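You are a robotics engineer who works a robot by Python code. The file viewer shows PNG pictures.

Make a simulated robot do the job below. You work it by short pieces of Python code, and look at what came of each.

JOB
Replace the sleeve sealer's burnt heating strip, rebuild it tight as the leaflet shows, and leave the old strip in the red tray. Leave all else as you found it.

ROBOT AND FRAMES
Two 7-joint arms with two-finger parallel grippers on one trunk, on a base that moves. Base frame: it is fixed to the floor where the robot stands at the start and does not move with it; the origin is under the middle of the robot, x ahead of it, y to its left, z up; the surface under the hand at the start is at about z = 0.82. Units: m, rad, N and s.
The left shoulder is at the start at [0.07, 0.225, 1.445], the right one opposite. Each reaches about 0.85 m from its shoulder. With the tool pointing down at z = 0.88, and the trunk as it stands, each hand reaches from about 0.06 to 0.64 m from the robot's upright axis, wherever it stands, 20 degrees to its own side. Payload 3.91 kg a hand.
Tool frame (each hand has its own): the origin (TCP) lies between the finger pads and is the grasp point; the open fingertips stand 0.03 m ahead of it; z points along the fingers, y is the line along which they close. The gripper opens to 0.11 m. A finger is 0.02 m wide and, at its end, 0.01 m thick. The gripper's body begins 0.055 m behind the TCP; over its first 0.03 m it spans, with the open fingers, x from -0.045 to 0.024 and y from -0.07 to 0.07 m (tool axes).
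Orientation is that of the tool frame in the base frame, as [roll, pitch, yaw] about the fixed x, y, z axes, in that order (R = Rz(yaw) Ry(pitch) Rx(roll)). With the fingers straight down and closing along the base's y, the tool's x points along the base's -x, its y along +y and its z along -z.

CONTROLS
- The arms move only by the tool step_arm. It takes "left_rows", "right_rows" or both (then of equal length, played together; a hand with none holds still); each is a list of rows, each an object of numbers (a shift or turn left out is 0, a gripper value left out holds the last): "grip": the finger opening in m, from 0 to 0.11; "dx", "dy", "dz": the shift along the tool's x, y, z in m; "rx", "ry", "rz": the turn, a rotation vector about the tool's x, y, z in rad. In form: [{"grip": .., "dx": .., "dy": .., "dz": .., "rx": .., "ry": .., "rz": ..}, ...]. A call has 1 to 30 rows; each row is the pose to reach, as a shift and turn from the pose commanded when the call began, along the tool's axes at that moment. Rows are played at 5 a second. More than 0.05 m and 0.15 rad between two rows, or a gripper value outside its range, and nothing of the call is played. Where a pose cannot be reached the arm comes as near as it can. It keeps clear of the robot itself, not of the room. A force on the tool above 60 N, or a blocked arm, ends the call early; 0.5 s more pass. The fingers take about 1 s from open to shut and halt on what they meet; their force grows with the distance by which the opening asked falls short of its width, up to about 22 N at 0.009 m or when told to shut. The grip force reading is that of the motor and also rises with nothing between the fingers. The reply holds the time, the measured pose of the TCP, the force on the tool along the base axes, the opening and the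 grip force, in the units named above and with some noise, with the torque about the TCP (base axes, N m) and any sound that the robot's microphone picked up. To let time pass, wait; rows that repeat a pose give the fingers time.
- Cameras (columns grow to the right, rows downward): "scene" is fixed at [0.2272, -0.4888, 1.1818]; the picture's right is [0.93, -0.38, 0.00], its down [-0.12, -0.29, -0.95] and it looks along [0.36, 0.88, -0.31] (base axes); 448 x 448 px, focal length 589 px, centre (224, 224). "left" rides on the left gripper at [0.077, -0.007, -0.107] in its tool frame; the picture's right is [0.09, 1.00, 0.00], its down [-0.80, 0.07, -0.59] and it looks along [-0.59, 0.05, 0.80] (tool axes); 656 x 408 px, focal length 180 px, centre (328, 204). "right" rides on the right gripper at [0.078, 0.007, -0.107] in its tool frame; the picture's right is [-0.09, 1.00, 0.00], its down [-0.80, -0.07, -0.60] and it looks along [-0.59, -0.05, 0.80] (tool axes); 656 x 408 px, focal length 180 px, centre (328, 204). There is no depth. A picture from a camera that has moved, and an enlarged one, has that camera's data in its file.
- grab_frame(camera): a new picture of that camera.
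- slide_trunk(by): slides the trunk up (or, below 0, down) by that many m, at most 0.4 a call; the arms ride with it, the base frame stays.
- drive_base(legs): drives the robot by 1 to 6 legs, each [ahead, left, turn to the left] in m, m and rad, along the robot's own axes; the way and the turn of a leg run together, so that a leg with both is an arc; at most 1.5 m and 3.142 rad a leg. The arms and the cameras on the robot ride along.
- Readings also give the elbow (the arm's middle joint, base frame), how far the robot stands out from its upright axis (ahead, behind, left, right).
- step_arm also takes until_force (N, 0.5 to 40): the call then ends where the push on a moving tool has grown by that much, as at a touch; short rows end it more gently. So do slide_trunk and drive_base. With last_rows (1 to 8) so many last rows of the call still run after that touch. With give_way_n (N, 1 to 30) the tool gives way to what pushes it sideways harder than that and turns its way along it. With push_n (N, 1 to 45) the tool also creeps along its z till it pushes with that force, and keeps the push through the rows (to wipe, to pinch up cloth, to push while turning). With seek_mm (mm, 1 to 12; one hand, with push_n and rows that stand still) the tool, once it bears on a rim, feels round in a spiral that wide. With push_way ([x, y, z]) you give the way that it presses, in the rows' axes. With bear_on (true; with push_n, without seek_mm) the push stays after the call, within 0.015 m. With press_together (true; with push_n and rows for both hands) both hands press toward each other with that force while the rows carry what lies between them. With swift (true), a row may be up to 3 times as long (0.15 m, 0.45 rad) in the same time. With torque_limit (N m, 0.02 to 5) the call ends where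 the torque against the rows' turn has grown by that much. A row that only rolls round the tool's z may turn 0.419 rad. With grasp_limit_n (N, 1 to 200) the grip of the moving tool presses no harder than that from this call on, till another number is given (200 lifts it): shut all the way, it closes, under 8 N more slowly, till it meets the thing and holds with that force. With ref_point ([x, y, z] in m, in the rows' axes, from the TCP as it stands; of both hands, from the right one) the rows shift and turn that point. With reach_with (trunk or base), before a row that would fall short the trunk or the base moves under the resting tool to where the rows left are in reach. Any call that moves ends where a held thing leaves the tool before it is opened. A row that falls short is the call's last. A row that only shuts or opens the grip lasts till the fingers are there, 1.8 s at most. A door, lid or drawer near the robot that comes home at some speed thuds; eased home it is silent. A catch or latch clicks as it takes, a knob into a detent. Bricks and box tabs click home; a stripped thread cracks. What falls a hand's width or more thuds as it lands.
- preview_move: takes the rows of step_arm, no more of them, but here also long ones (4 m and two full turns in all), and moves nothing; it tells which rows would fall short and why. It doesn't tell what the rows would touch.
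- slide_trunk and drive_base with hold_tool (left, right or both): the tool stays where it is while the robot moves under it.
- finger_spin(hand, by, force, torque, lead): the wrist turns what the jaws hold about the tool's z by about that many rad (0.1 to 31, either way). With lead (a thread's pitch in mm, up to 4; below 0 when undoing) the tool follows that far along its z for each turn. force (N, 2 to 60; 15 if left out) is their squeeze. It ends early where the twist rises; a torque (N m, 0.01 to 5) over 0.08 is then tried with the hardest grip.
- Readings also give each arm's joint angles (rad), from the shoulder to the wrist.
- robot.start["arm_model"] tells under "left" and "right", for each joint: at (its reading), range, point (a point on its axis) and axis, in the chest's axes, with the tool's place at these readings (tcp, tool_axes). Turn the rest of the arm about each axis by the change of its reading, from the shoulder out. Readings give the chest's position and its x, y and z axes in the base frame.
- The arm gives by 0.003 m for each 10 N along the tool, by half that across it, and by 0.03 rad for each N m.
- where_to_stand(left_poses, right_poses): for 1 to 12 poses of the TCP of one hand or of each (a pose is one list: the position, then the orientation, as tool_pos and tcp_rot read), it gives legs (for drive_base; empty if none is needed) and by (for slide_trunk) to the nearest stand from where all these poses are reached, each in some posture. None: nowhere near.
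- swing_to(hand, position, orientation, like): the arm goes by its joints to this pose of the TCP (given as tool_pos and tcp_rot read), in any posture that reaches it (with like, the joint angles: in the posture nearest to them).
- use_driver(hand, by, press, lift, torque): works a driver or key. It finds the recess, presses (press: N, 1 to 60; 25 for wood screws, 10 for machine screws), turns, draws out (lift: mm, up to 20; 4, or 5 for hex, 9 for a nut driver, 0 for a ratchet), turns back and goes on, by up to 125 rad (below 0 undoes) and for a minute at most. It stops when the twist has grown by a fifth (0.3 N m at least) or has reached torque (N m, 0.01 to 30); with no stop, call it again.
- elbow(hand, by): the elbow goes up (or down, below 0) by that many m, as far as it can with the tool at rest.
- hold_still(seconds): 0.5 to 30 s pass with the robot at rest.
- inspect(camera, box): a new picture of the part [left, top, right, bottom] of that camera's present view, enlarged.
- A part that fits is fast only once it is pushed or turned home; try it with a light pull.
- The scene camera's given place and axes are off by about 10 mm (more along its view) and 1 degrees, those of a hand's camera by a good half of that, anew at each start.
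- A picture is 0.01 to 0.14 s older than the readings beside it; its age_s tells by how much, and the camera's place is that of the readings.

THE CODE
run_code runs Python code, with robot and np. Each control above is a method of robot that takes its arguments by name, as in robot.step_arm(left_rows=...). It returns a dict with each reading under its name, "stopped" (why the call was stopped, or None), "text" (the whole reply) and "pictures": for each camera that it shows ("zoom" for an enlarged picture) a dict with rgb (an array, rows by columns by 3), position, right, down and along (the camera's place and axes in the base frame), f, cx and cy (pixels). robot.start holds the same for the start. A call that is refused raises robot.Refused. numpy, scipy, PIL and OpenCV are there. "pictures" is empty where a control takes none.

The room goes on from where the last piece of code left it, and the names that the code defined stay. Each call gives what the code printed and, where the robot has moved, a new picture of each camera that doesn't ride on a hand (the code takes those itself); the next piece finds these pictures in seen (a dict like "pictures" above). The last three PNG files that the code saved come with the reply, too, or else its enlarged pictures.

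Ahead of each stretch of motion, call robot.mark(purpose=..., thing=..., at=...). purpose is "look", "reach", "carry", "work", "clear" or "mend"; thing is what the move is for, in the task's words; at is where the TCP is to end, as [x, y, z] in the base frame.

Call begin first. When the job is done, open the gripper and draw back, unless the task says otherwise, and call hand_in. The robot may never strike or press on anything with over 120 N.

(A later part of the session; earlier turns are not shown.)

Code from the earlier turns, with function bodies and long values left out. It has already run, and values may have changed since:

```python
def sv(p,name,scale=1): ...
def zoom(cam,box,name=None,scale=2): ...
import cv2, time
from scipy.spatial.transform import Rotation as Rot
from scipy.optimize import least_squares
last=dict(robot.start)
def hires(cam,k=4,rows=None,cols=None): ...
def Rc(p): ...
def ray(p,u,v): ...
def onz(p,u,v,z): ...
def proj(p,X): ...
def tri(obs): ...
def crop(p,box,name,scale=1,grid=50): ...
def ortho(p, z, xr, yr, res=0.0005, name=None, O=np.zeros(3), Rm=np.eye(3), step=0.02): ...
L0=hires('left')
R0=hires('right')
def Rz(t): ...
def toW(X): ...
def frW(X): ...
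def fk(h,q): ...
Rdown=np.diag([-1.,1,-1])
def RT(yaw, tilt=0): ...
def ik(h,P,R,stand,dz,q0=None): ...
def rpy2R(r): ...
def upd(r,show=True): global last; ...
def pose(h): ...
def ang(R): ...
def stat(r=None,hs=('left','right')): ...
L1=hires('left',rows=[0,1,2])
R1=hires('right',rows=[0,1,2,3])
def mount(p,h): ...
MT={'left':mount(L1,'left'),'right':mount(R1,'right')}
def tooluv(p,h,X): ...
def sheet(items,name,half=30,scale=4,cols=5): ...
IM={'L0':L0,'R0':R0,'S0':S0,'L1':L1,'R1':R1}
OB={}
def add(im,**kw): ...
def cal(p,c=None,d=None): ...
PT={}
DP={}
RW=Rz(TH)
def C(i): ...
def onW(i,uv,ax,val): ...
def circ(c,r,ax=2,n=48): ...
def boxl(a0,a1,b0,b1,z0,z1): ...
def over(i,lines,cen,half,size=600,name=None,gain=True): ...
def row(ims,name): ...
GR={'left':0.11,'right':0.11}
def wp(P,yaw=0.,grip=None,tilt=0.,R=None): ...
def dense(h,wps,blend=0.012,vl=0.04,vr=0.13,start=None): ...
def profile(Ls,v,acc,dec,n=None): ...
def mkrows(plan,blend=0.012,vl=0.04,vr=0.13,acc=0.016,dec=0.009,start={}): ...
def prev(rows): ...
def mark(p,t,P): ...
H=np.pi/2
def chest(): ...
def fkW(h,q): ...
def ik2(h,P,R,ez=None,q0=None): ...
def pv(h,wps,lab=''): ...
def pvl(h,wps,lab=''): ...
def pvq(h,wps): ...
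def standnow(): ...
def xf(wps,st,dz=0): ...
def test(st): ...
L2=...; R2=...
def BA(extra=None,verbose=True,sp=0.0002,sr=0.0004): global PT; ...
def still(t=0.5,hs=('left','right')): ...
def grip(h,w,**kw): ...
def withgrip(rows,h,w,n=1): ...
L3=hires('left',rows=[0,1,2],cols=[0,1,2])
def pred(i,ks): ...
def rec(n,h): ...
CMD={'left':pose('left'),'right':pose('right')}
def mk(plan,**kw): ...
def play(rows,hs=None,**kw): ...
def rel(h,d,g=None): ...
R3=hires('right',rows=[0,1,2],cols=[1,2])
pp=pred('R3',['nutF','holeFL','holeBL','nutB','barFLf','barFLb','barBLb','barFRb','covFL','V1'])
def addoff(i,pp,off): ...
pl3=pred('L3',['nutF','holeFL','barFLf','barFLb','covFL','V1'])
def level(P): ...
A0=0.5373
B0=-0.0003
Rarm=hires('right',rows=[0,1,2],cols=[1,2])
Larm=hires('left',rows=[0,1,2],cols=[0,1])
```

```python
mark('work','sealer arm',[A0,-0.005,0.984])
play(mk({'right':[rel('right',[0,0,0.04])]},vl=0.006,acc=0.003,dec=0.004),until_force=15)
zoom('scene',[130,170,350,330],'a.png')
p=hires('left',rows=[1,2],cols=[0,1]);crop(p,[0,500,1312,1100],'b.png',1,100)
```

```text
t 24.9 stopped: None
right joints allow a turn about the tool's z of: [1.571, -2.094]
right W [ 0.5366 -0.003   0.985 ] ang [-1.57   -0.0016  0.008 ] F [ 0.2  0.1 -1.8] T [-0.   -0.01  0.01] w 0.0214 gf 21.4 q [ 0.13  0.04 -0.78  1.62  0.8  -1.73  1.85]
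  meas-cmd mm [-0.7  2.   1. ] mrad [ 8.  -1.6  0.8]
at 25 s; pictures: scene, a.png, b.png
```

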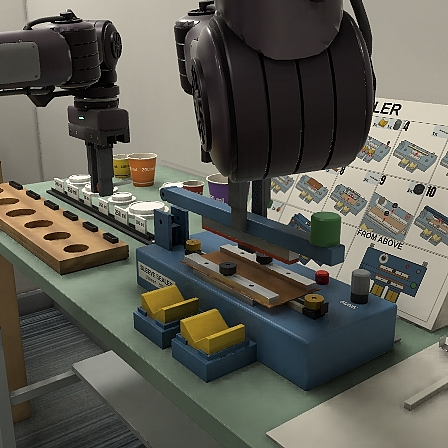

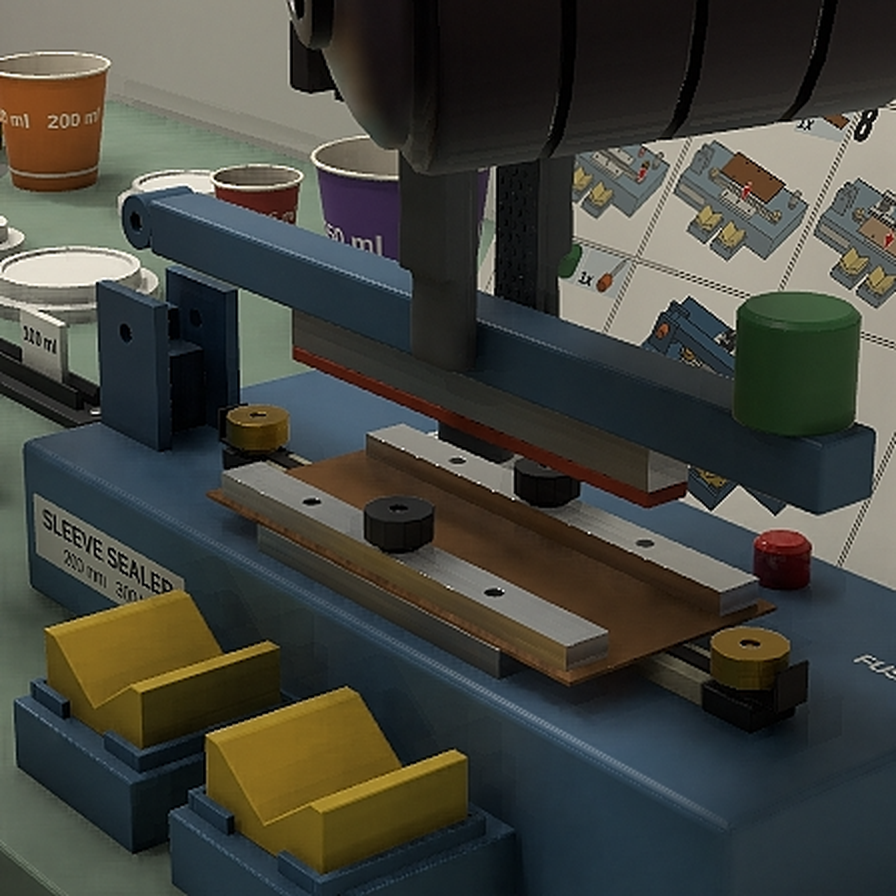

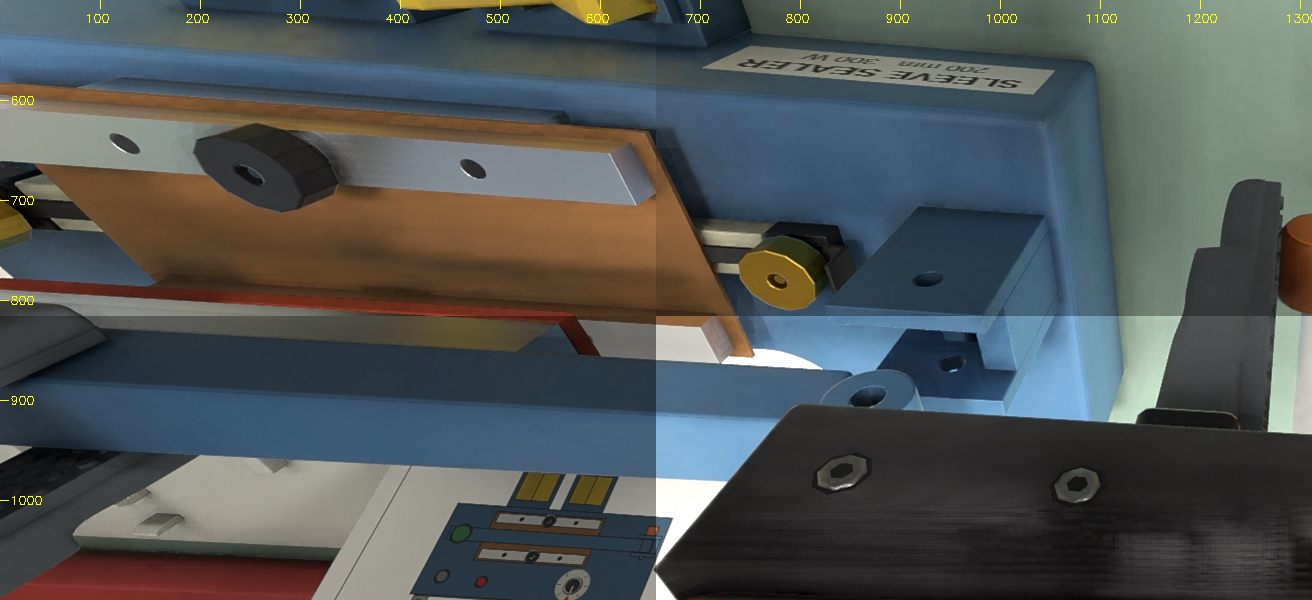

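```python
ortho(C('R1'),0.822,(0.73,0.82),(-0.52,-0.30),0.0002,'a.png',Rm=RW,step=0.01)
rows=mk({'right':[wp([A0+0.003,-0.10,0.997],-H),wp([0.60,-0.35,0.99],-H),wp([0.755,-0.41,0.935],-H),wp([0.774,-0.41,0.897],-H)]},blend=0.03)
t=robot.preview_move(**rows)['text'];print(len(rows['right_rows']),t)
if 'short' not in t:
    mark('carry','sealer arm',[0.774,-0.41,0.897]);play(rows)
    R4=hires('right',rows=[0,1,2]);IM['R4']=R4;crop(R4,[300,0,2200,1100],'b.png',0.8,100)
    ortho(C('R4'),0.822,(0.64,0.95),(-0.52,-0.28),0.0003,'c.png',Rm=RW,step=0.01)
```

```text
18 every row is in reach
t 29.0 stopped: None
right joints allow a turn about the tool's z of: [4.014, -6.283]
right W [ 0.7739 -0.4102  0.8965] ang [-1.57    0.0006  0.01  ] F [-0.2 -0.4 -2.6] T [ 0.03 -0.01 -0.01] w 0.0213 gf 22.0 q [ 0.52  0.17  0.54  0.79  0.45 -1.29  0.88]
  meas-cmd mm [-0.1 -0.2 -0.5] mrad [10.   0.6  0.8]
at 29 s; pictures: scene, a.png, b.png, c.png
```

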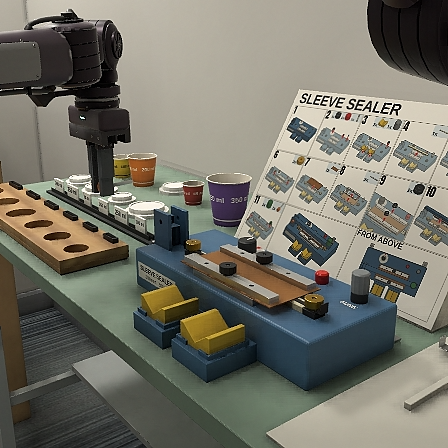

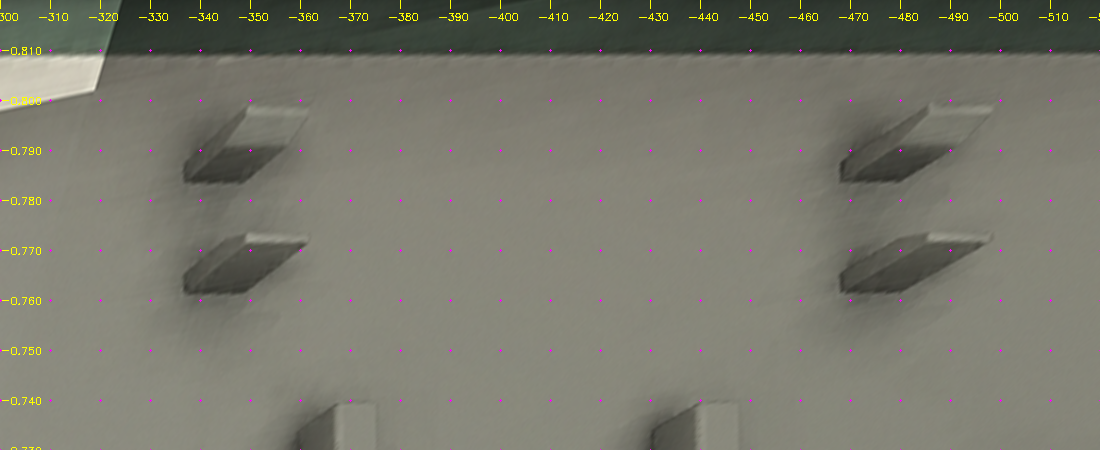

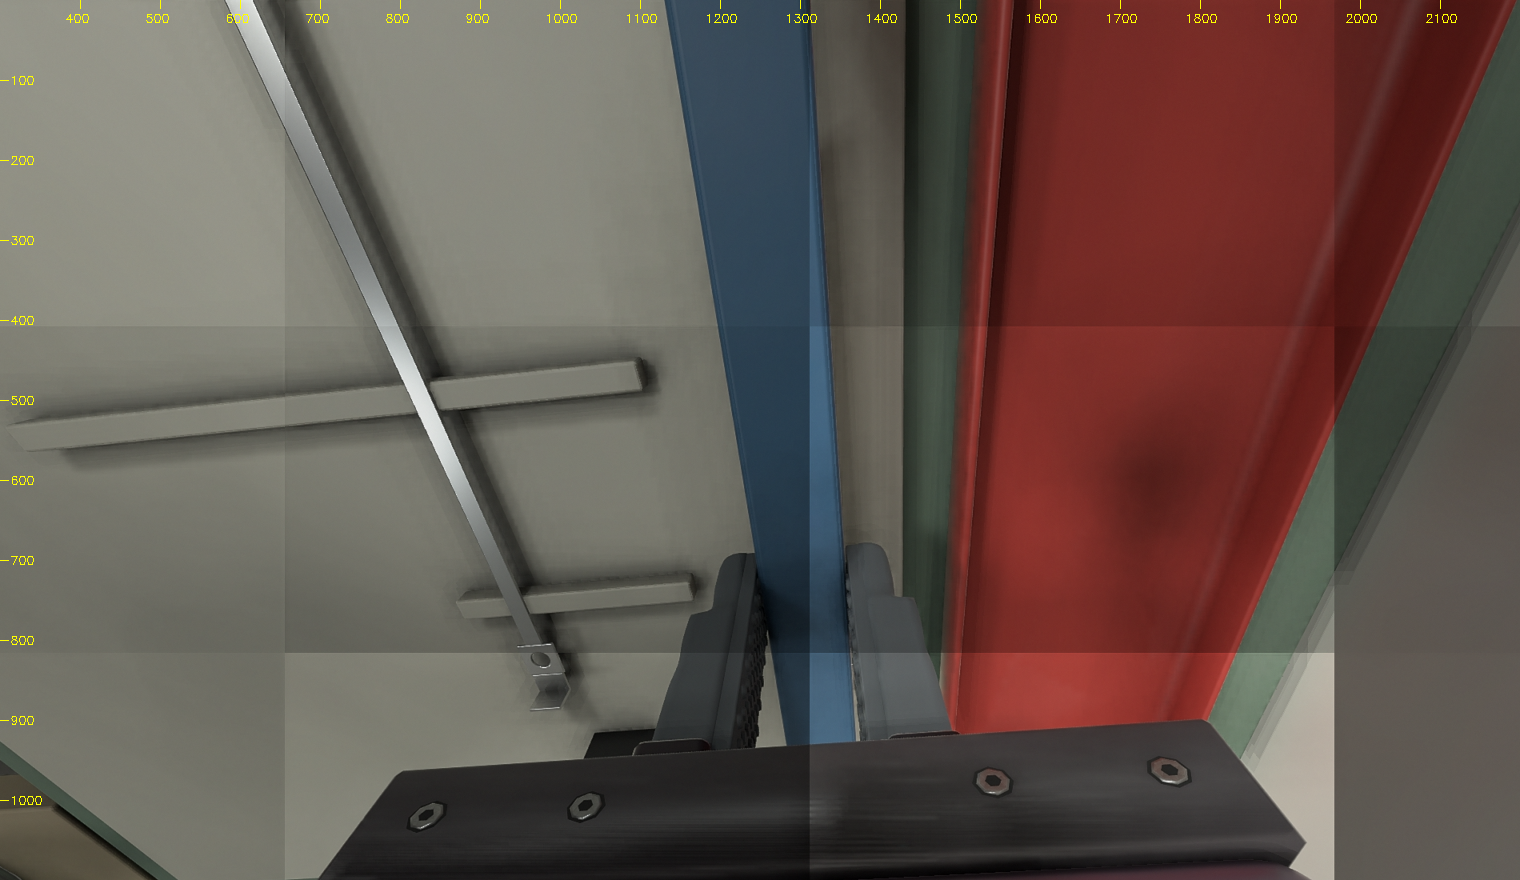

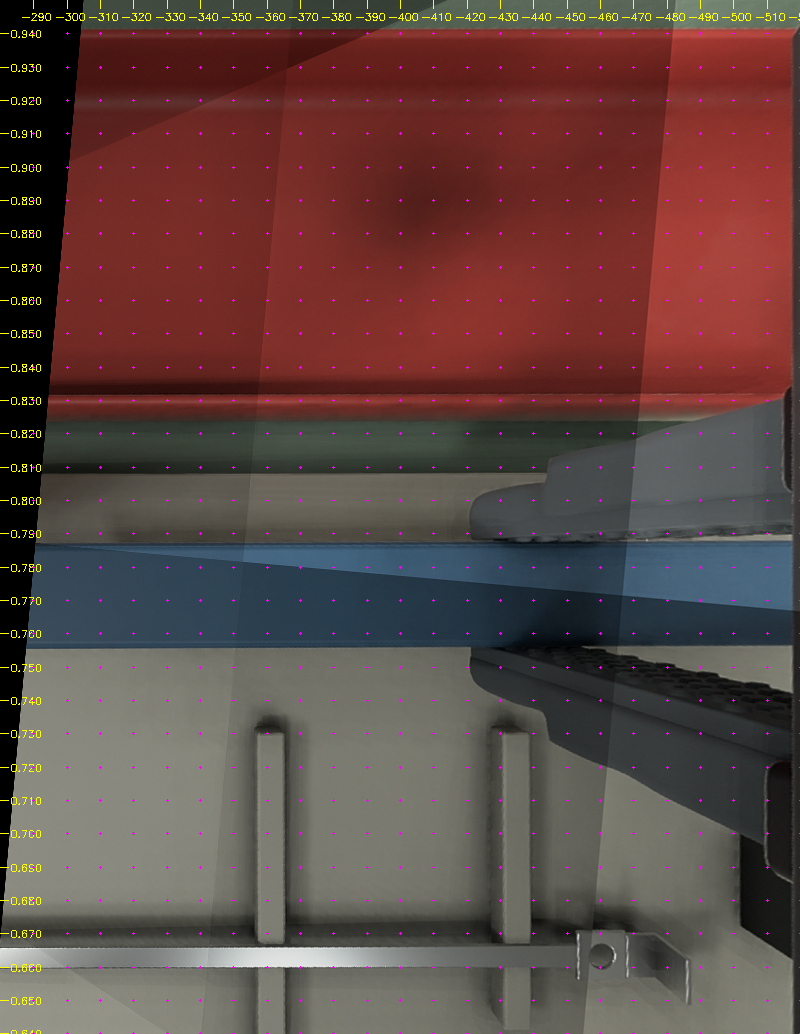

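```python
mark('carry','sealer arm',[0.774,-0.41,0.8755])
play(mk({'right':[rel('right',[0,0,-0.026])]},vl=0.004,acc=0.003,dec=0.001),until_force=4)
still(0.5,['right'])
p=hires('right',rows=[0,1,2],cols=[1,2]);crop(p,[800,0,1900,1000],'a.png',0.8,100)
zoom('left',[0,215,110,285],'b.png')
```

```text
t 30.4 stopped: stopped in row 5 (right hand): the force on the tool changed by as much as was asked; the commanded pose now lies on the row's line, as far along as the tool got
right joints allow a turn about the tool's z of: [4.014, -6.283] | stopped in row 5 (right hand): the force on the tool changed by as much as was asked; the commanded pose now lies on the row's line, as far along as the tool got
right W [ 0.774  -0.4103  0.8881] ang [-1.57    0.0006  0.01  ] F [-0.2 -0.1 -2.9] T [ 0.01 -0.    0.  ] w 0.0214 gf 22.0 q [ 0.54  0.18  0.55  0.74  0.44 -1.26  0.88]
  meas-cmd mm [0. 0. 0.] mrad [0. 0. 0.]
t 30.9 stopped: None
right W [ 0.7739 -0.4102  0.888 ] ang [-1.57    0.0006  0.01  ] F [ 0.3  0.3 -2.6] T [0.   0.01 0.02] w 0.0213 gf 22.0 q [ 0.54  0.18  0.56  0.74  0.44 -1.26  0.88]
at 31 s; pictures: scene, a.png, b.png
```

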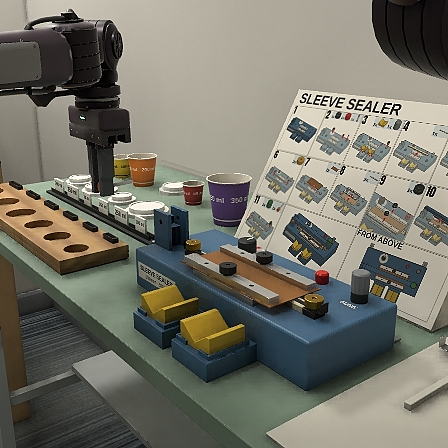

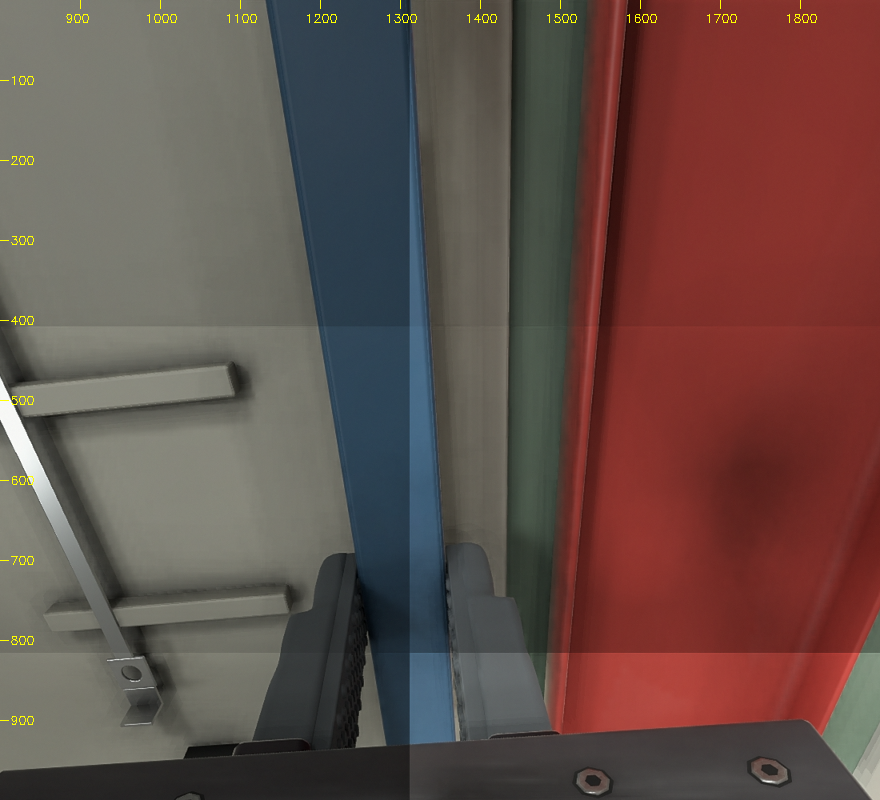

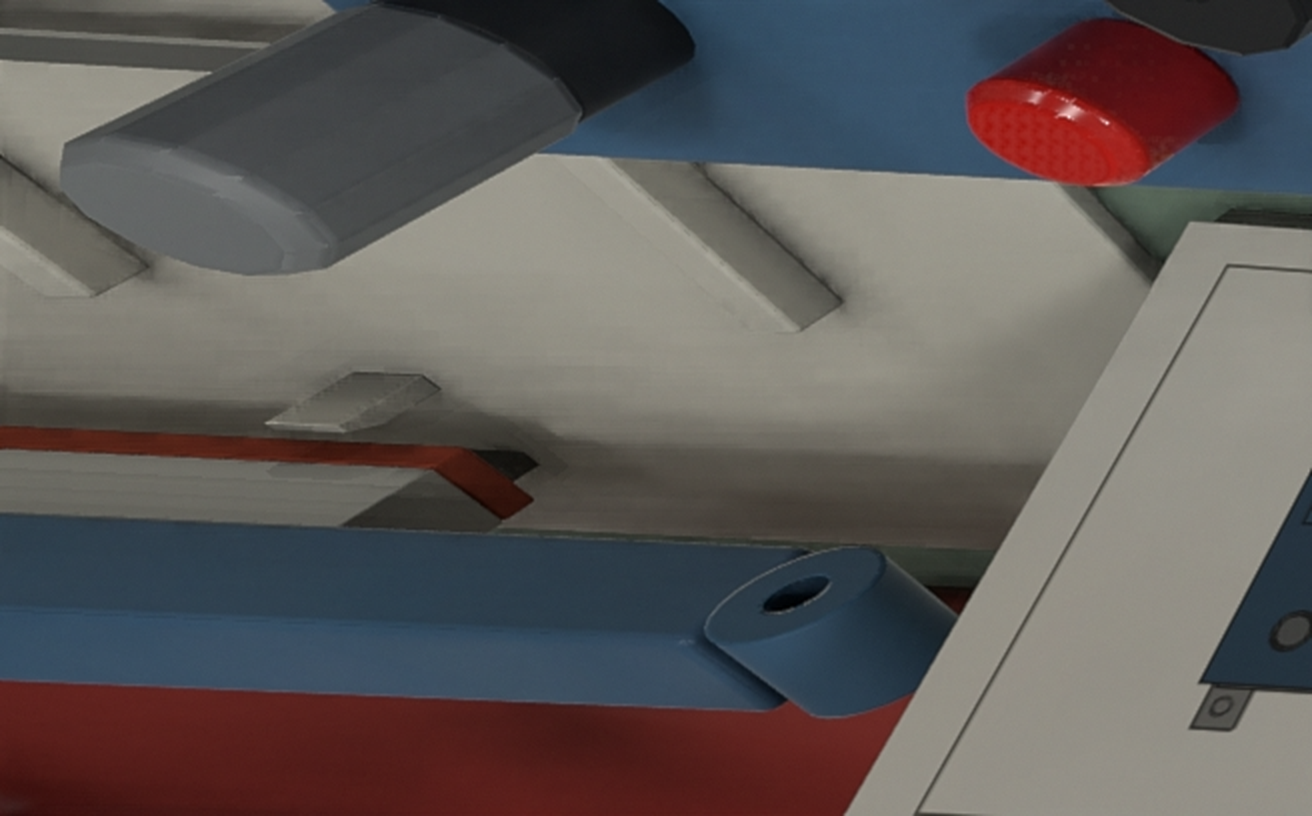

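```python
z=zoom('left',[0,215,110,285]);z['cam']='left'
def ow(p,uv,ax,val,s=1): return onW(p,np.array(uv)/s,ax,val)
print('post base front',ow(z,(355,372),2,0.822,2),ow(z,(421,374),2,0.822,2),'inner',ow(z,(441,389),2,0.822,2),'far post inner base',ow(z,(522,451),2,0.822,2),ow(z,(540,464),2,0.822,2))
for zt in(0.832,0.834,0.836):
    print(zt,'post top',ow(z,(267,423),2,zt,2),ow(z,(275,429),2,zt,2),ow(z,(345,432),2,zt,2),'pad',ow(z,(300,442),2,zt,2),ow(z,(468,448),2,zt,2),ow(z,(534,499),2,zt,2))
zoom('left',[10,235,60,265],'a.png')
```

```text
post base front [ 0.7612 -0.3482  0.822 ] [ 0.7609 -0.3365  0.822 ] inner [ 0.7651 -0.3364  0.822 ] far post inner base [ 0.7831 -0.3364  0.822 ] [ 0.787  -0.3362  0.822 ]
0.832 post top [ 0.7639 -0.3528  0.832 ] [ 0.7655 -0.3529  0.832 ] [ 0.7655 -0.341   0.832 ] pad [ 0.7691 -0.3517  0.832 ] [ 0.7686 -0.3226  0.832 ] [ 0.7835 -0.3229  0.832 ]
0.834 post top [ 0.761  -0.3479  0.834 ] [ 0.7627 -0.348   0.834 ] [ 0.7626 -0.3362  0.834 ] pad [ 0.7663 -0.3468  0.834 ] [ 0.7657 -0.3179  0.834 ] [ 0.7805 -0.3182  0.834 ]
0.836 post top [ 0.7582 -0.343   0.836 ] [ 0.7598 -0.3431  0.836 ] [ 0.7598 -0.3314  0.836 ] pad [ 0.7634 -0.3419  0.836 ] [ 0.7628 -0.3133  0.836 ] [ 0.7776 -0.3136  0.836 ]
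at 31 s; pictures: a.png
```

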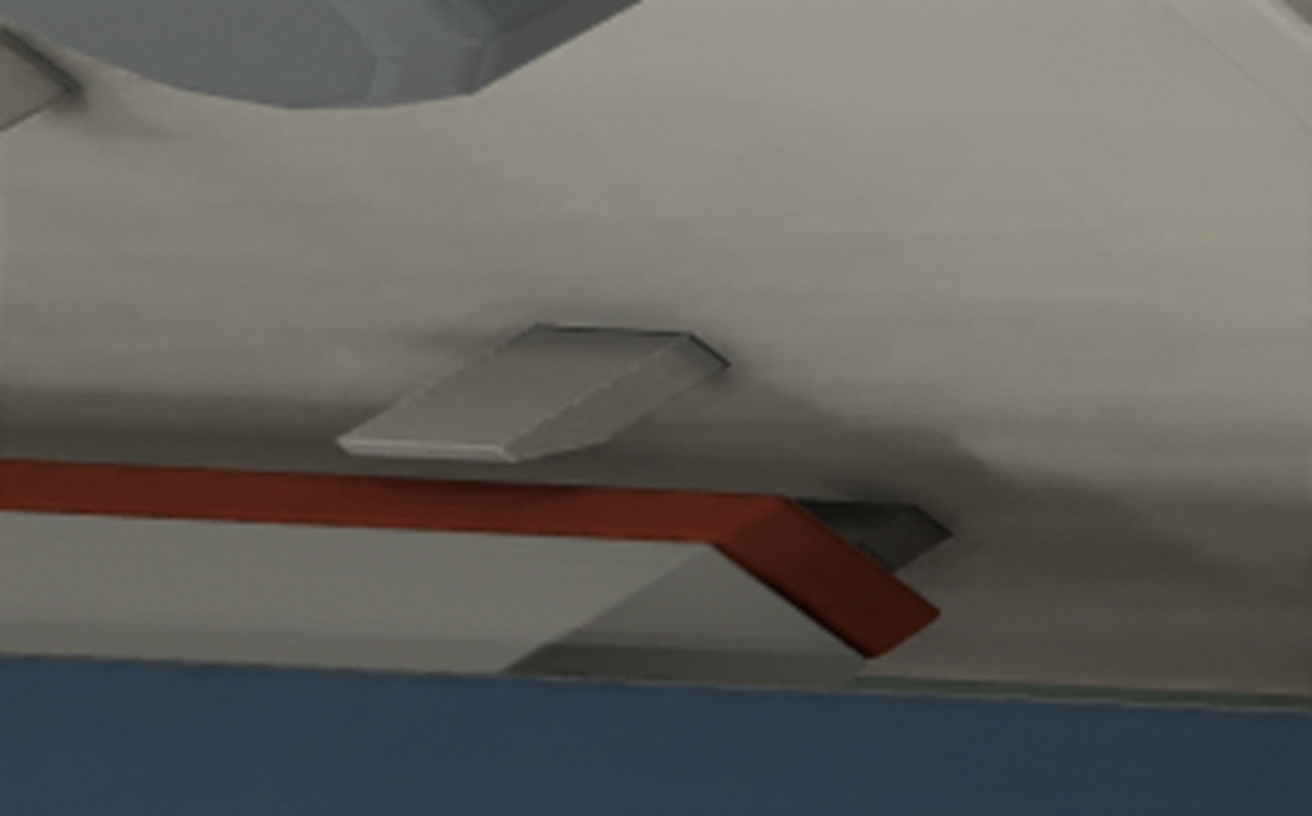

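```python
play(mk({'right':[rel('right',[0,0,-0.017])]},vl=0.002,acc=0.001,dec=0.001),until_force=5)
still(0.5,['right'])
zoom('left',[0,215,110,285],'b.png')
```

```text
t 32.3 stopped: stopped in row 5 (right hand): the force on the tool changed by as much as was asked; the commanded pose now lies on the row's line, as far along as the tool got
right joints allow a turn about the tool's z of: [4.014, -6.283] | stopped in row 5 (right hand): the force on the tool changed by as much as was asked; the commanded pose now lies on the row's line, as far along as the tool got
right W [ 0.7732 -0.4084  0.8873] ang [-1.57    0.0016  0.009 ] F [-2.3 -1.1 -2. ] T [-0.05  0.09 -0.01] w 0.0213 gf 22.0 q [ 0.54  0.18  0.55  0.73  0.44 -1.25  0.88]
  meas-cmd mm [0. 0. 0.] mrad [0. 0. 0.]
t 32.8 stopped: None
right W [ 0.7732 -0.4084  0.8873] ang [-1.57    0.0036  0.009 ] F [-3.2  0.4 -2.8] T [-0.04  0.11  0.01] w 0.0213 gf 21.9 q [ 0.54  0.18  0.55  0.73  0.44 -1.25  0.89]
at 33 s; pictures: scene, b.png
```

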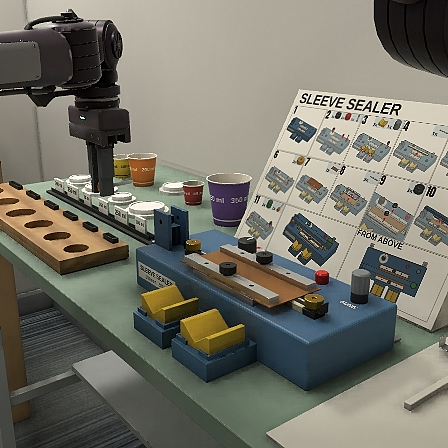

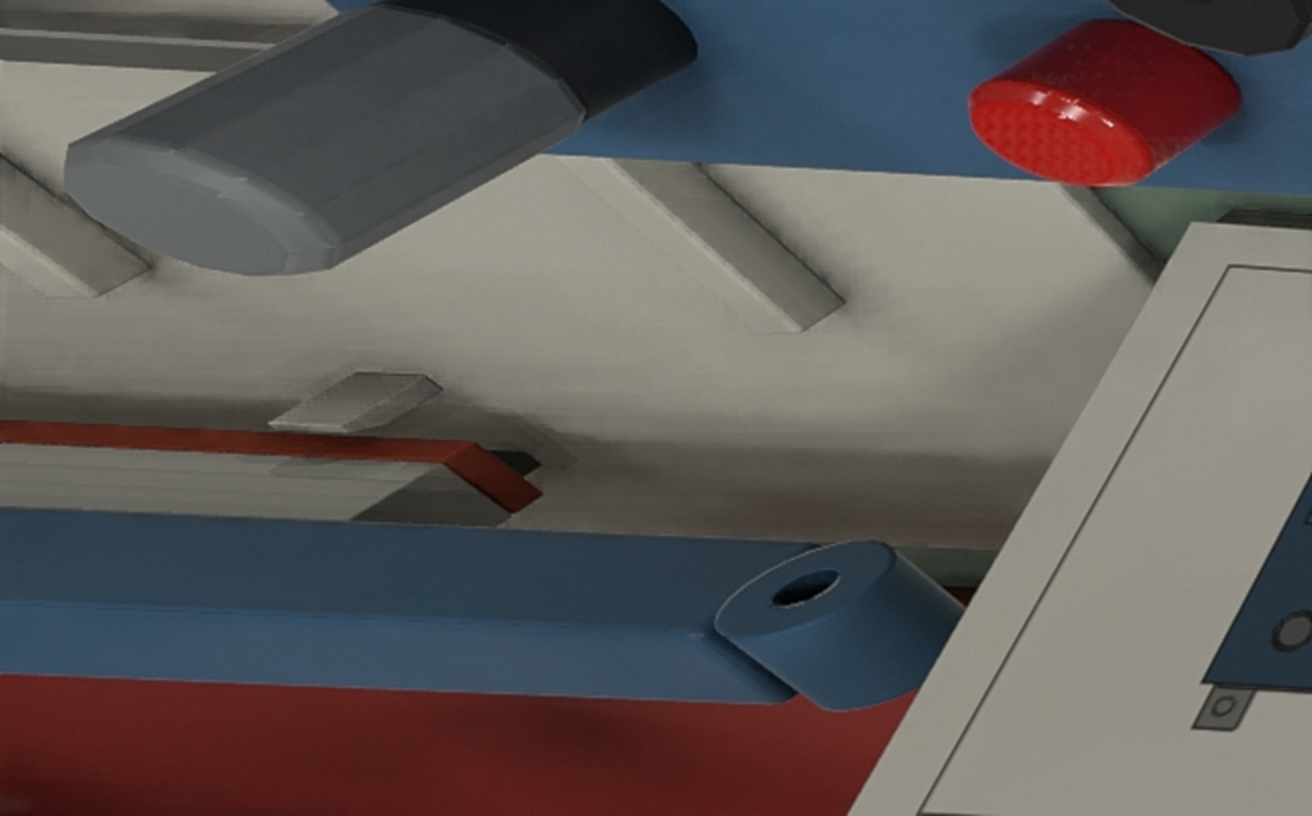

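```python
play(mk({'right':[rel('right',[-0.0018,0,-0.002]),rel('right',[-0.002,0,-0.016])]},vl=0.002,acc=0.001,dec=0.001,blend=0.0005),until_force=7)
still(0.5,['right'])
zoom('left',[0,215,110,285],'b.png')
```

```text
t 35.3 stopped: stopped in row 10 (right hand): the force on the tool changed by as much as was asked; the commanded pose now lies on the row's line, as far along as the tool got
right joints allow a turn about the tool's z of: [2.967, -5.585] | stopped in row 10 (right hand): the force on the tool changed by as much as was asked; the commanded pose now lies on the row's line, as far along as the tool got
right W [ 0.7736 -0.4102  0.8778] ang [-1.57    0.0004  0.009 ] F [-0.2  0.6 -2. ] T [-0.01  0.02 -0.03] w 0.0213 gf 21.4 q [ 0.55  0.18  0.57  0.69  0.42 -1.22  0.89]
  meas-cmd mm [0. 0. 0.] mrad [0. 0. 0.]
t 35.8 stopped: None
right W [ 0.7732 -0.4102  0.8778] ang [-1.571  -0.0006  0.009 ] F [ 0.8 -0.3 -2.2] T [ 0.05  0.01 -0.04] w 0.0213 gf 22.3 q [ 0.55  0.18  0.57  0.7   0.42 -1.22  0.89]
at 36 s; pictures: scene, b.png
```

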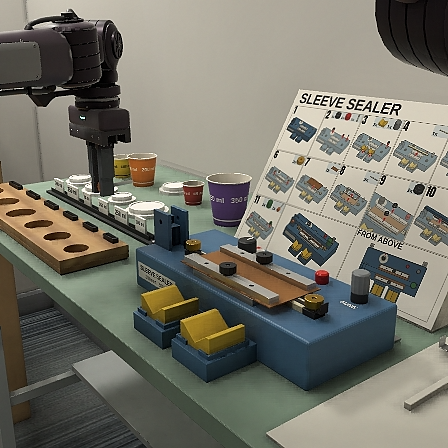

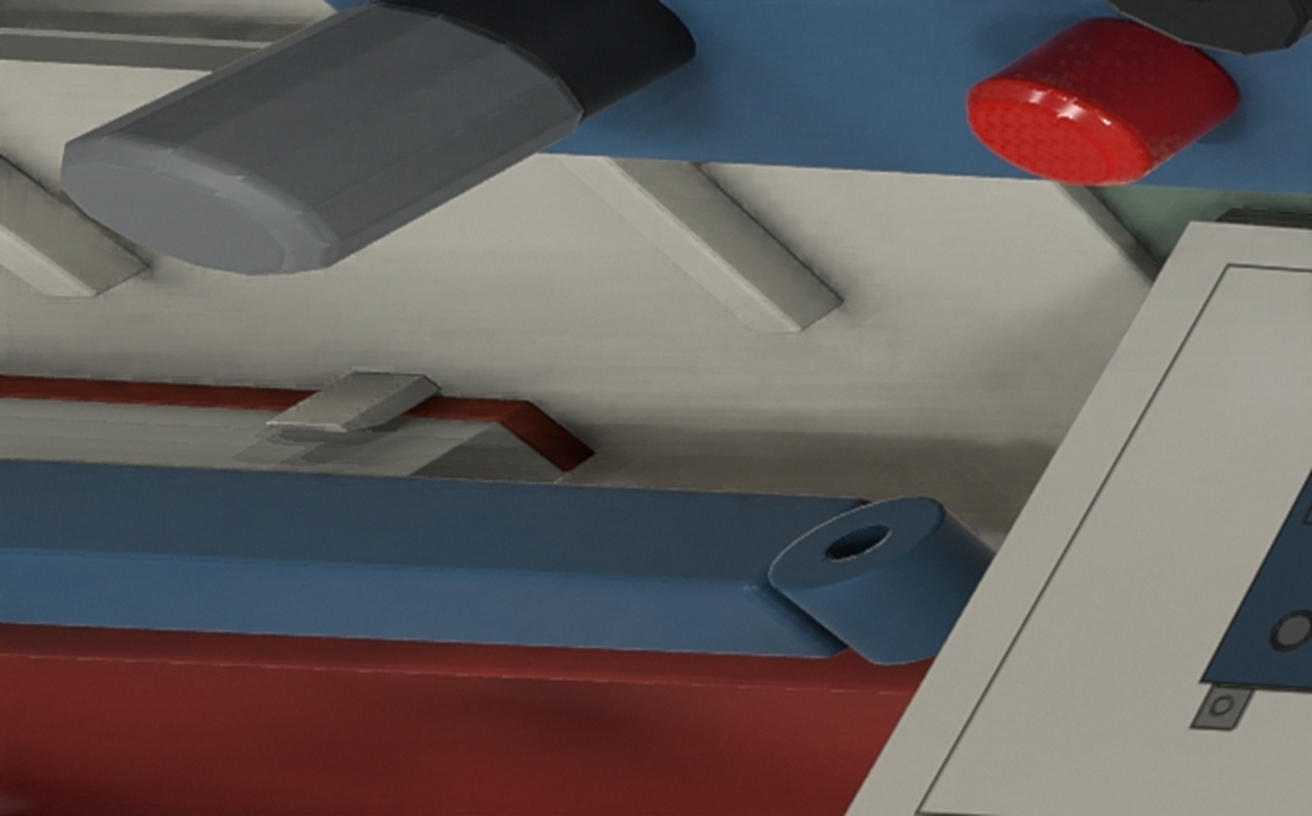

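```python
rec('armpark','right')
mark('clear','sealer arm',[0.7732,-0.41,0.92])
play({'right_rows':[dict(dz=0.0007),dict(dz=0.0007,grip=0.036)]})
rows=mk({'right':[wp([0.772,-0.41,0.925],-H),wp([0.62,-0.31,0.975],-H),wp([0.56,-0.12,0.98],-H),wp([A0+0.03,B0,0.972],-H),wp([A0+0.03,B0,0.952],-H)]},blend=0.015)
t=robot.preview_move(**rows)['text'];print(len(rows['right_rows']),t)
if 'short' not in t:
    mark('reach','rear black nut',[A0+0.03,B0,0.952]);play(rows)
    R5=hires('right',rows=[0,1,2],cols=[1,2]);IM['R5']=R5;crop(R5,[800,0,1900,1000],'b.png',1,100)
    zoom('left',[0,215,110,285],'c.png')
    pp=pred('R5',['nutF','holeFL','holeBL','nutB','barFLf','barFLb','barBLb','barFRb','covFL','holeFR'])
    sheet([(k,R5,uv) for k,uv in pp.items()],'a.png',half=25,scale=4,cols=5)
```

```text
rec armpark [ 0.7732 -0.4102  0.8778] [-1.571  -0.0006  0.009 ]
t 37.4 stopped: None
right joints allow a turn about the tool's z of: [2.967, -5.585]
right W [ 0.7721 -0.4085  0.8777] ang [-1.573   0.0016  0.009 ] F [-0.5  0.4 -0.8] T [ 0.03 -0.02  0.  ] w 0.0365 gf 0.0 q [ 0.55  0.18  0.57  0.69  0.42 -1.22  0.89]
  meas-cmd mm [-1.5  1.7  0.6] mrad [ 0.   1.2 -3. ]
18 every row is in reach
t 41.9 stopped: None
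right joints allow a turn about the tool's z of: [0.349, -6.283]
right W [0.5673 0.0018 0.9486] ang [-1.573  -0.0016 -0.003 ] F [ 0.2 -0.4  0.1] T [ 0.    0.   -0.03] w 0.0365 gf 0.0 q [ 0.16 -0.1  -0.66  1.4   0.91 -1.6   1.63]
  meas-cmd mm [ 0.   2.1 -3.4] mrad [-3.  -1.6 -2.2]
at 42 s; pictures: scene, b.png, c.png, a.png
```

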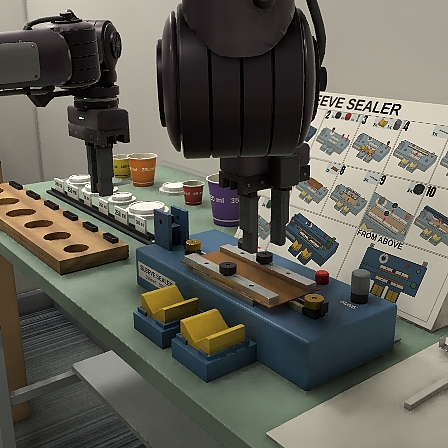

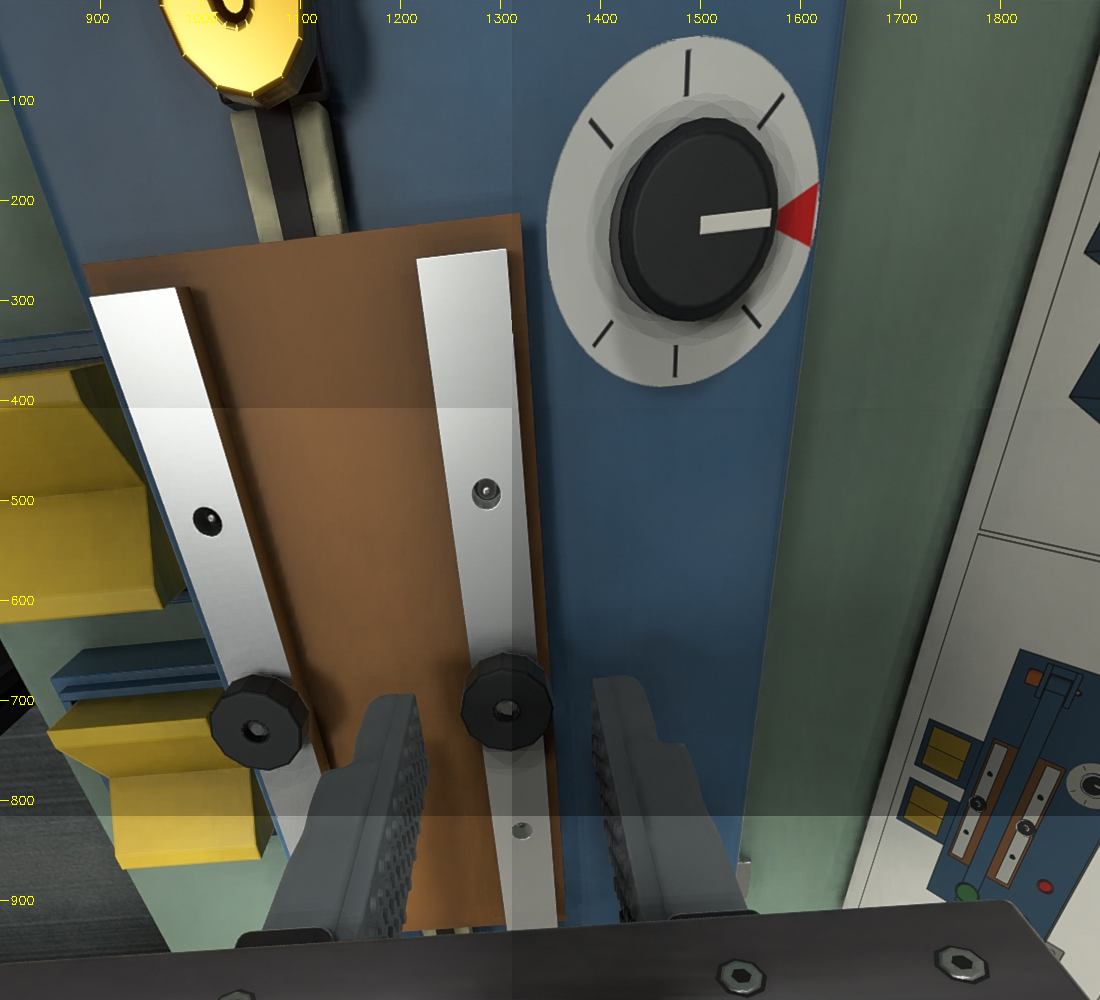

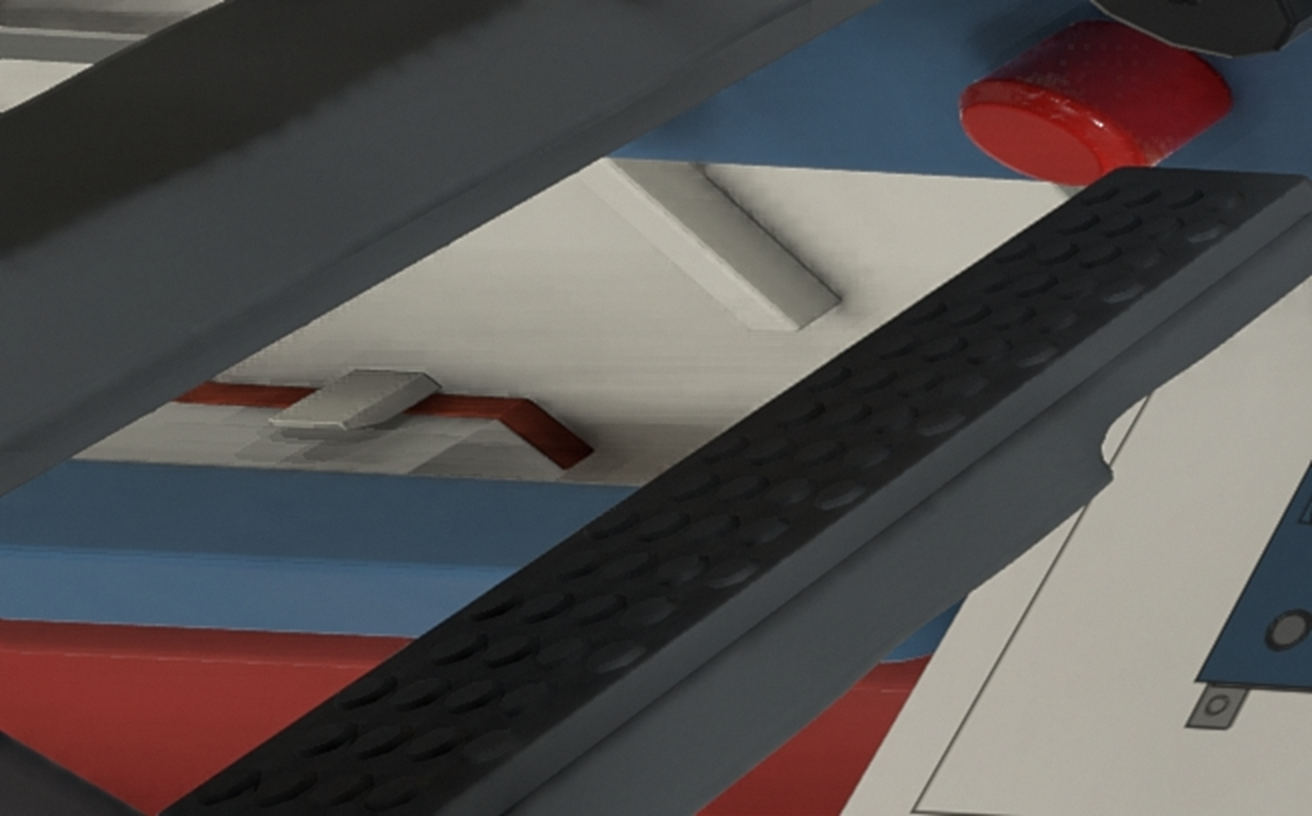

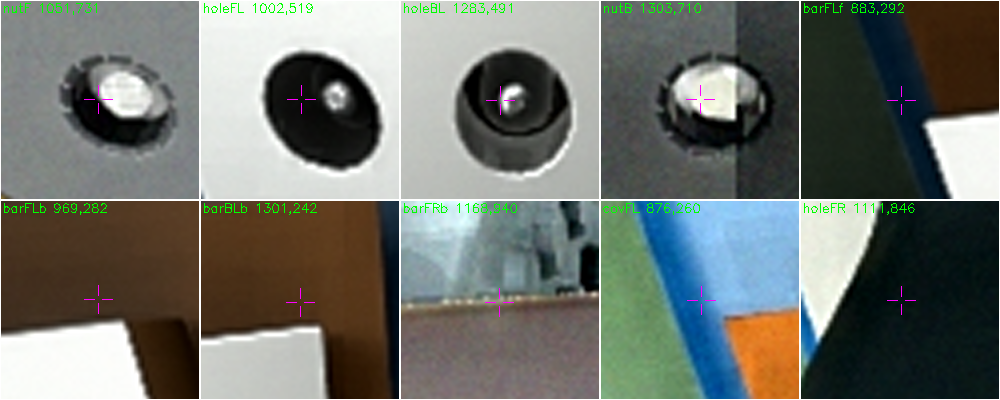

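```python
addoff('R5',pp,dict(nutF=(20,1),holeFL=(21,11),holeBL=(14,12),nutB=(15,1),barFLf=(22,19),barFLb=(26,22),barBLb=(21,24),covFL=(23,18)))
OB[('R5','holeBR')]=np.array([1321.5,830.5])
def toolof(p,d=None):
    h=p['cam'];t,R=MT[h];Rt=Rc(p)@R.T;pt=p['position']-Rt@t
    if d is None: return pt,Rt
    c=cal(p)['position'];Rd=Rot.from_rotvec(d[3:]).as_matrix()
    return c+d[:3]+Rd@(pt-c),Rd@Rt
def pnp(p,obs,show=True):
    X=frW(np.array([PT[k] if isinstance(k,str) else k for k,uv in obs]));U=np.array([uv for k,uv in obs])
    f=lambda d:np.r_[(proj(cal(p,None,d),X)-U).ravel()/0.7,d[:3]/0.002,d[3:]/0.004]
    s=least_squares(f,np.zeros(6),loss='soft_l1',x_scale=0.001);pt,Rt=toolof(p,s.x)
    if show: print('true',toW(pt),ang(Rt),'true-reading mm',np.round(toW(pt-toolof(p)[0])*1000,1),'rms px',np.round(np.sqrt(np.mean(s.fun[:-6]**2))*.7,2))
    return s.x
for i in('R5','R3','R2'):
    DP[i]=pnp(IM[i],[(k,uv) for (j,k),uv in OB.items() if j==i and k in PT])
print(toW(CMD['right'][0]))
```

```text
true [0.5674 0.0012 0.9492] [-1.5705 -0.0055 -0.0069] true-reading mm [-0.8  1.   1. ] rms px 0.5
true [ 0.5366 -0.005   0.968 ] [-1.57   -0.0005  0.0051] true-reading mm [0.2 0.7 1. ] rms px 0.36
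true [ 0.5378 -0.0722  1.0105] [-1.5697  0.0029 -0.0016] true-reading mm [ 0.   0.2 -0.6] rms px 0.43
[ 0.5673 -0.0003  0.952 ]
at 42 s; pictures: none, as the robot has not moved
```

```python
def Rang(a): return RW@Rot.from_euler('zyx',a).as_matrix()@Rdown
def setrd(p,P,a): p['tp']=frW(P);p['tR']=Rang(a)
for p in(L0,R0): p['tR']=rpy2R(p['tr'])
R1['tp']=np.array([0.555,0.153,1.0272]);R1['tR']=rpy2R([-3.139,-0.002,-2.578])
L1['tp']=np.array([0.3593,0.5192,1.0307]);L1['tR']=rpy2R([-3.137,-0.001,-2.581])
setrd(R2,[0.5376,-0.0721,1.0102],[-1.573,0.0036,-0.003]);setrd(R3,[0.5357,-0.0045,0.9681],[-1.573,-0.0026,0.006])
setrd(Rarm,[0.5364,-0.005,0.9433],[-1.57,-0.0016,0.008]);setrd(R4,[0.7739,-0.4102,0.8965],[-1.57,0.0006,0.01])
R5['tp'],R5['tR']=pose('right')
setrd(L2,[0.5042,0.1739,0.9732],[0.0022,-0.003,0.0004]);setrd(L3,[0.5084,0.1762,0.9374],[-0.0028,0.004,-0.0046])
for n in('R0','R1','R2','R3','Rarm','R4','R5','L0','L1','L2','L3'):
    p=globals()[n];t=p['tR'].T@(p['position']-p['tp']);R=p['tR'].T@Rc(p)
    print(n,np.round(t*1000,1),np.round(Rot.from_matrix(R@MT[p['cam']][1].T).as_rotvec()*1000,1))
```

```text
R0 [  76.6    5.2 -106.7] [-1.   0.3 -0.3]
R1 [  77.8    5.8 -107. ] [ 0.  0. -0.]
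R2 [  77.2    5.8 -108.1] [ 0.5  2.3 -2.5]
R3 [  76.6    6.7 -105.8] [ 3.6 -0.  -2.8]
Rarm [  77.8    7.4 -107.5] [ 0.6  1.5 -0.5]
R4 [  78.3    7.4 -106.9] [-0.1 -0.4  0.1]
R5 [  76.2    6.5 -106.6] [ 0.1 -0.1 -1.7]
L0 [  75.6   -5.6 -106.8] [0.5 0.  2.2]
L1 [  76.5   -5.3 -106.5] [-0. -0. -0.]
L2 [  74.5   -5.9 -106.9] [ 1.4  0.1 -0.2]
L3 [  75.8   -6.5 -107.5] [1.2 0.4 0.9]
at 42 s; pictures: none, as the robot has not moved
```

```python
for n in('R0','R1','R2','R3','R5','L0','L1','L2','L3'):
    p=globals()[n];q=C(n);t=p['tR'].T@(q['position']-p['tp']);R=p['tR'].T@Rc(q)
    d=DP[n]
    print(n,'true cam in tool-reading frame',np.round(t*1000,1),np.round(Rot.from_matrix(R@MT[p['cam']][1].T).as_rotvec()*1000,1),'| true-given cam (tool axes)',np.round(p['tR'].T@d[:3]*1000,1),np.round(p['tR'].T@d[3:]*1000,1))
```

```text
R0 true cam in tool-reading frame [  78.4    7.3 -110.5] [-1.1 -1.5 -0.2] | true-given cam (tool axes) [0.3 0.  0. ] [ 0.8  0.3 -0.3]
R1 true cam in tool-reading frame [  78.3    7.3 -110.8] [-0. -2.  2.] | true-given cam (tool axes) [-1.  -0.6  0. ] [ 0.9 -0.   1.5]
R2 true cam in tool-reading frame [  79.     7.7 -111.2] [-1.6 -0.7 -2.9] | true-given cam (tool axes) [ 0.4 -0.2  0.7] [-1.3 -0.9 -0.8]
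R3 true cam in tool-reading frame [  78.9    8.8 -110.6] [ 1.2 -3.  -2.6] | true-given cam (tool axes) [ 0.8  0.  -0.9] [-1.5 -0.9 -0.2]
R5 true cam in tool-reading frame [  79.1    7.3 -111.1] [-4.9 -5.9 -2. ] | true-given cam (tool axes) [ 1.4 -1.4 -0.7] [-4.  -3.8 -0.7]
L0 true cam in tool-reading frame [  75.    -9.4 -108.1] [0.7 7.7 5.5] | true-given cam (tool axes) [-0.  -0.4 -0.2] [ 0.6  0.6 -0.1]
L1 true cam in tool-reading frame [  76.1   -8.7 -108.1] [0.1 7.3 4.8] | true-given cam (tool axes) [ 0.2  0.  -0.5] [0.4 0.2 1.4]
L2 true cam in tool-reading frame [  73.9   -9.3 -107.5] [0.7 7.3 2.1] | true-given cam (tool axes) [-0.  -0.   0.6] [-0.4  0.1 -1.1]
L3 true cam in tool-reading frame [  75.6  -10.1 -108.4] [0.8 7.7 5. ] | true-given cam (tool axes) [ 0.4 -0.2  0.2] [-0.1  0.2  0.6]
at 42 s; pictures: none, as the robot has not moved
```

```python
_hires=hires
def hires(cam,k=4,rows=None,cols=None):
    p=_hires(cam,k,rows,cols)
    if cam!='scene': p['tp'],p['tR']=pose(cam)
    return p
def spin(h,**kw):
    r=robot.finger_spin(hand=h,**kw);upd(r,False);CMD[h]=pose(h);GR[h]=last[h+'_grip_width'];stat(r,[h]);return r
Sn0=zoom('scene',[215,225,290,300])
mark('reach','rear black nut',[A0+0.03,B0,0.932])
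play(mk({'right':[wp([A0+0.03,B0,0.932],-H,0.033)]},dec=0.003))
mark('work','rear black nut',[A0+0.03,B0,0.933])
r=spin('right',by=-6.28,force=25,lead=-1.0)
Sn1=zoom('scene',[215,225,290,300]);row([cv2.resize(p['rgb'],None,fx=1.5,fy=1.5,interpolation=cv2.INTER_CUBIC) for p in(Sn0,Sn1)],'a.png')
zoom('right',[275,145,385,213],'b.png')
```

```text
t 43.1 stopped: None
right joints allow a turn about the tool's z of: [0.0, -6.283]
right W [0.5661 0.0004 0.9295] ang [-1.571   0.0006 -0.008 ] F [ 0.3 -0.2 -0.6] T [-0.    0.02  0.01] w 0.0337 gf 0.0 q [ 0.14 -0.13 -0.6   1.35  0.81 -1.52  1.67]
  meas-cmd mm [-1.2  0.7 -2.5] mrad [-8.   0.6 -0.2]
t 69.9 stopped: None
fingers rolled: -6.283 | strokes: 3
right W [0.5658 0.0014 0.9307] ang [ 1.5502 -0.0014 -0.008 ] F [-0.3  0.7  0. ] T [ 0.03 -0.03 -0.02] w 0.0329 gf 0.0 q [ 0.36  0.02 -0.52  1.22 -1.32 -1.38  0.54]
at 70 s; pictures: scene, a.png, b.png
```

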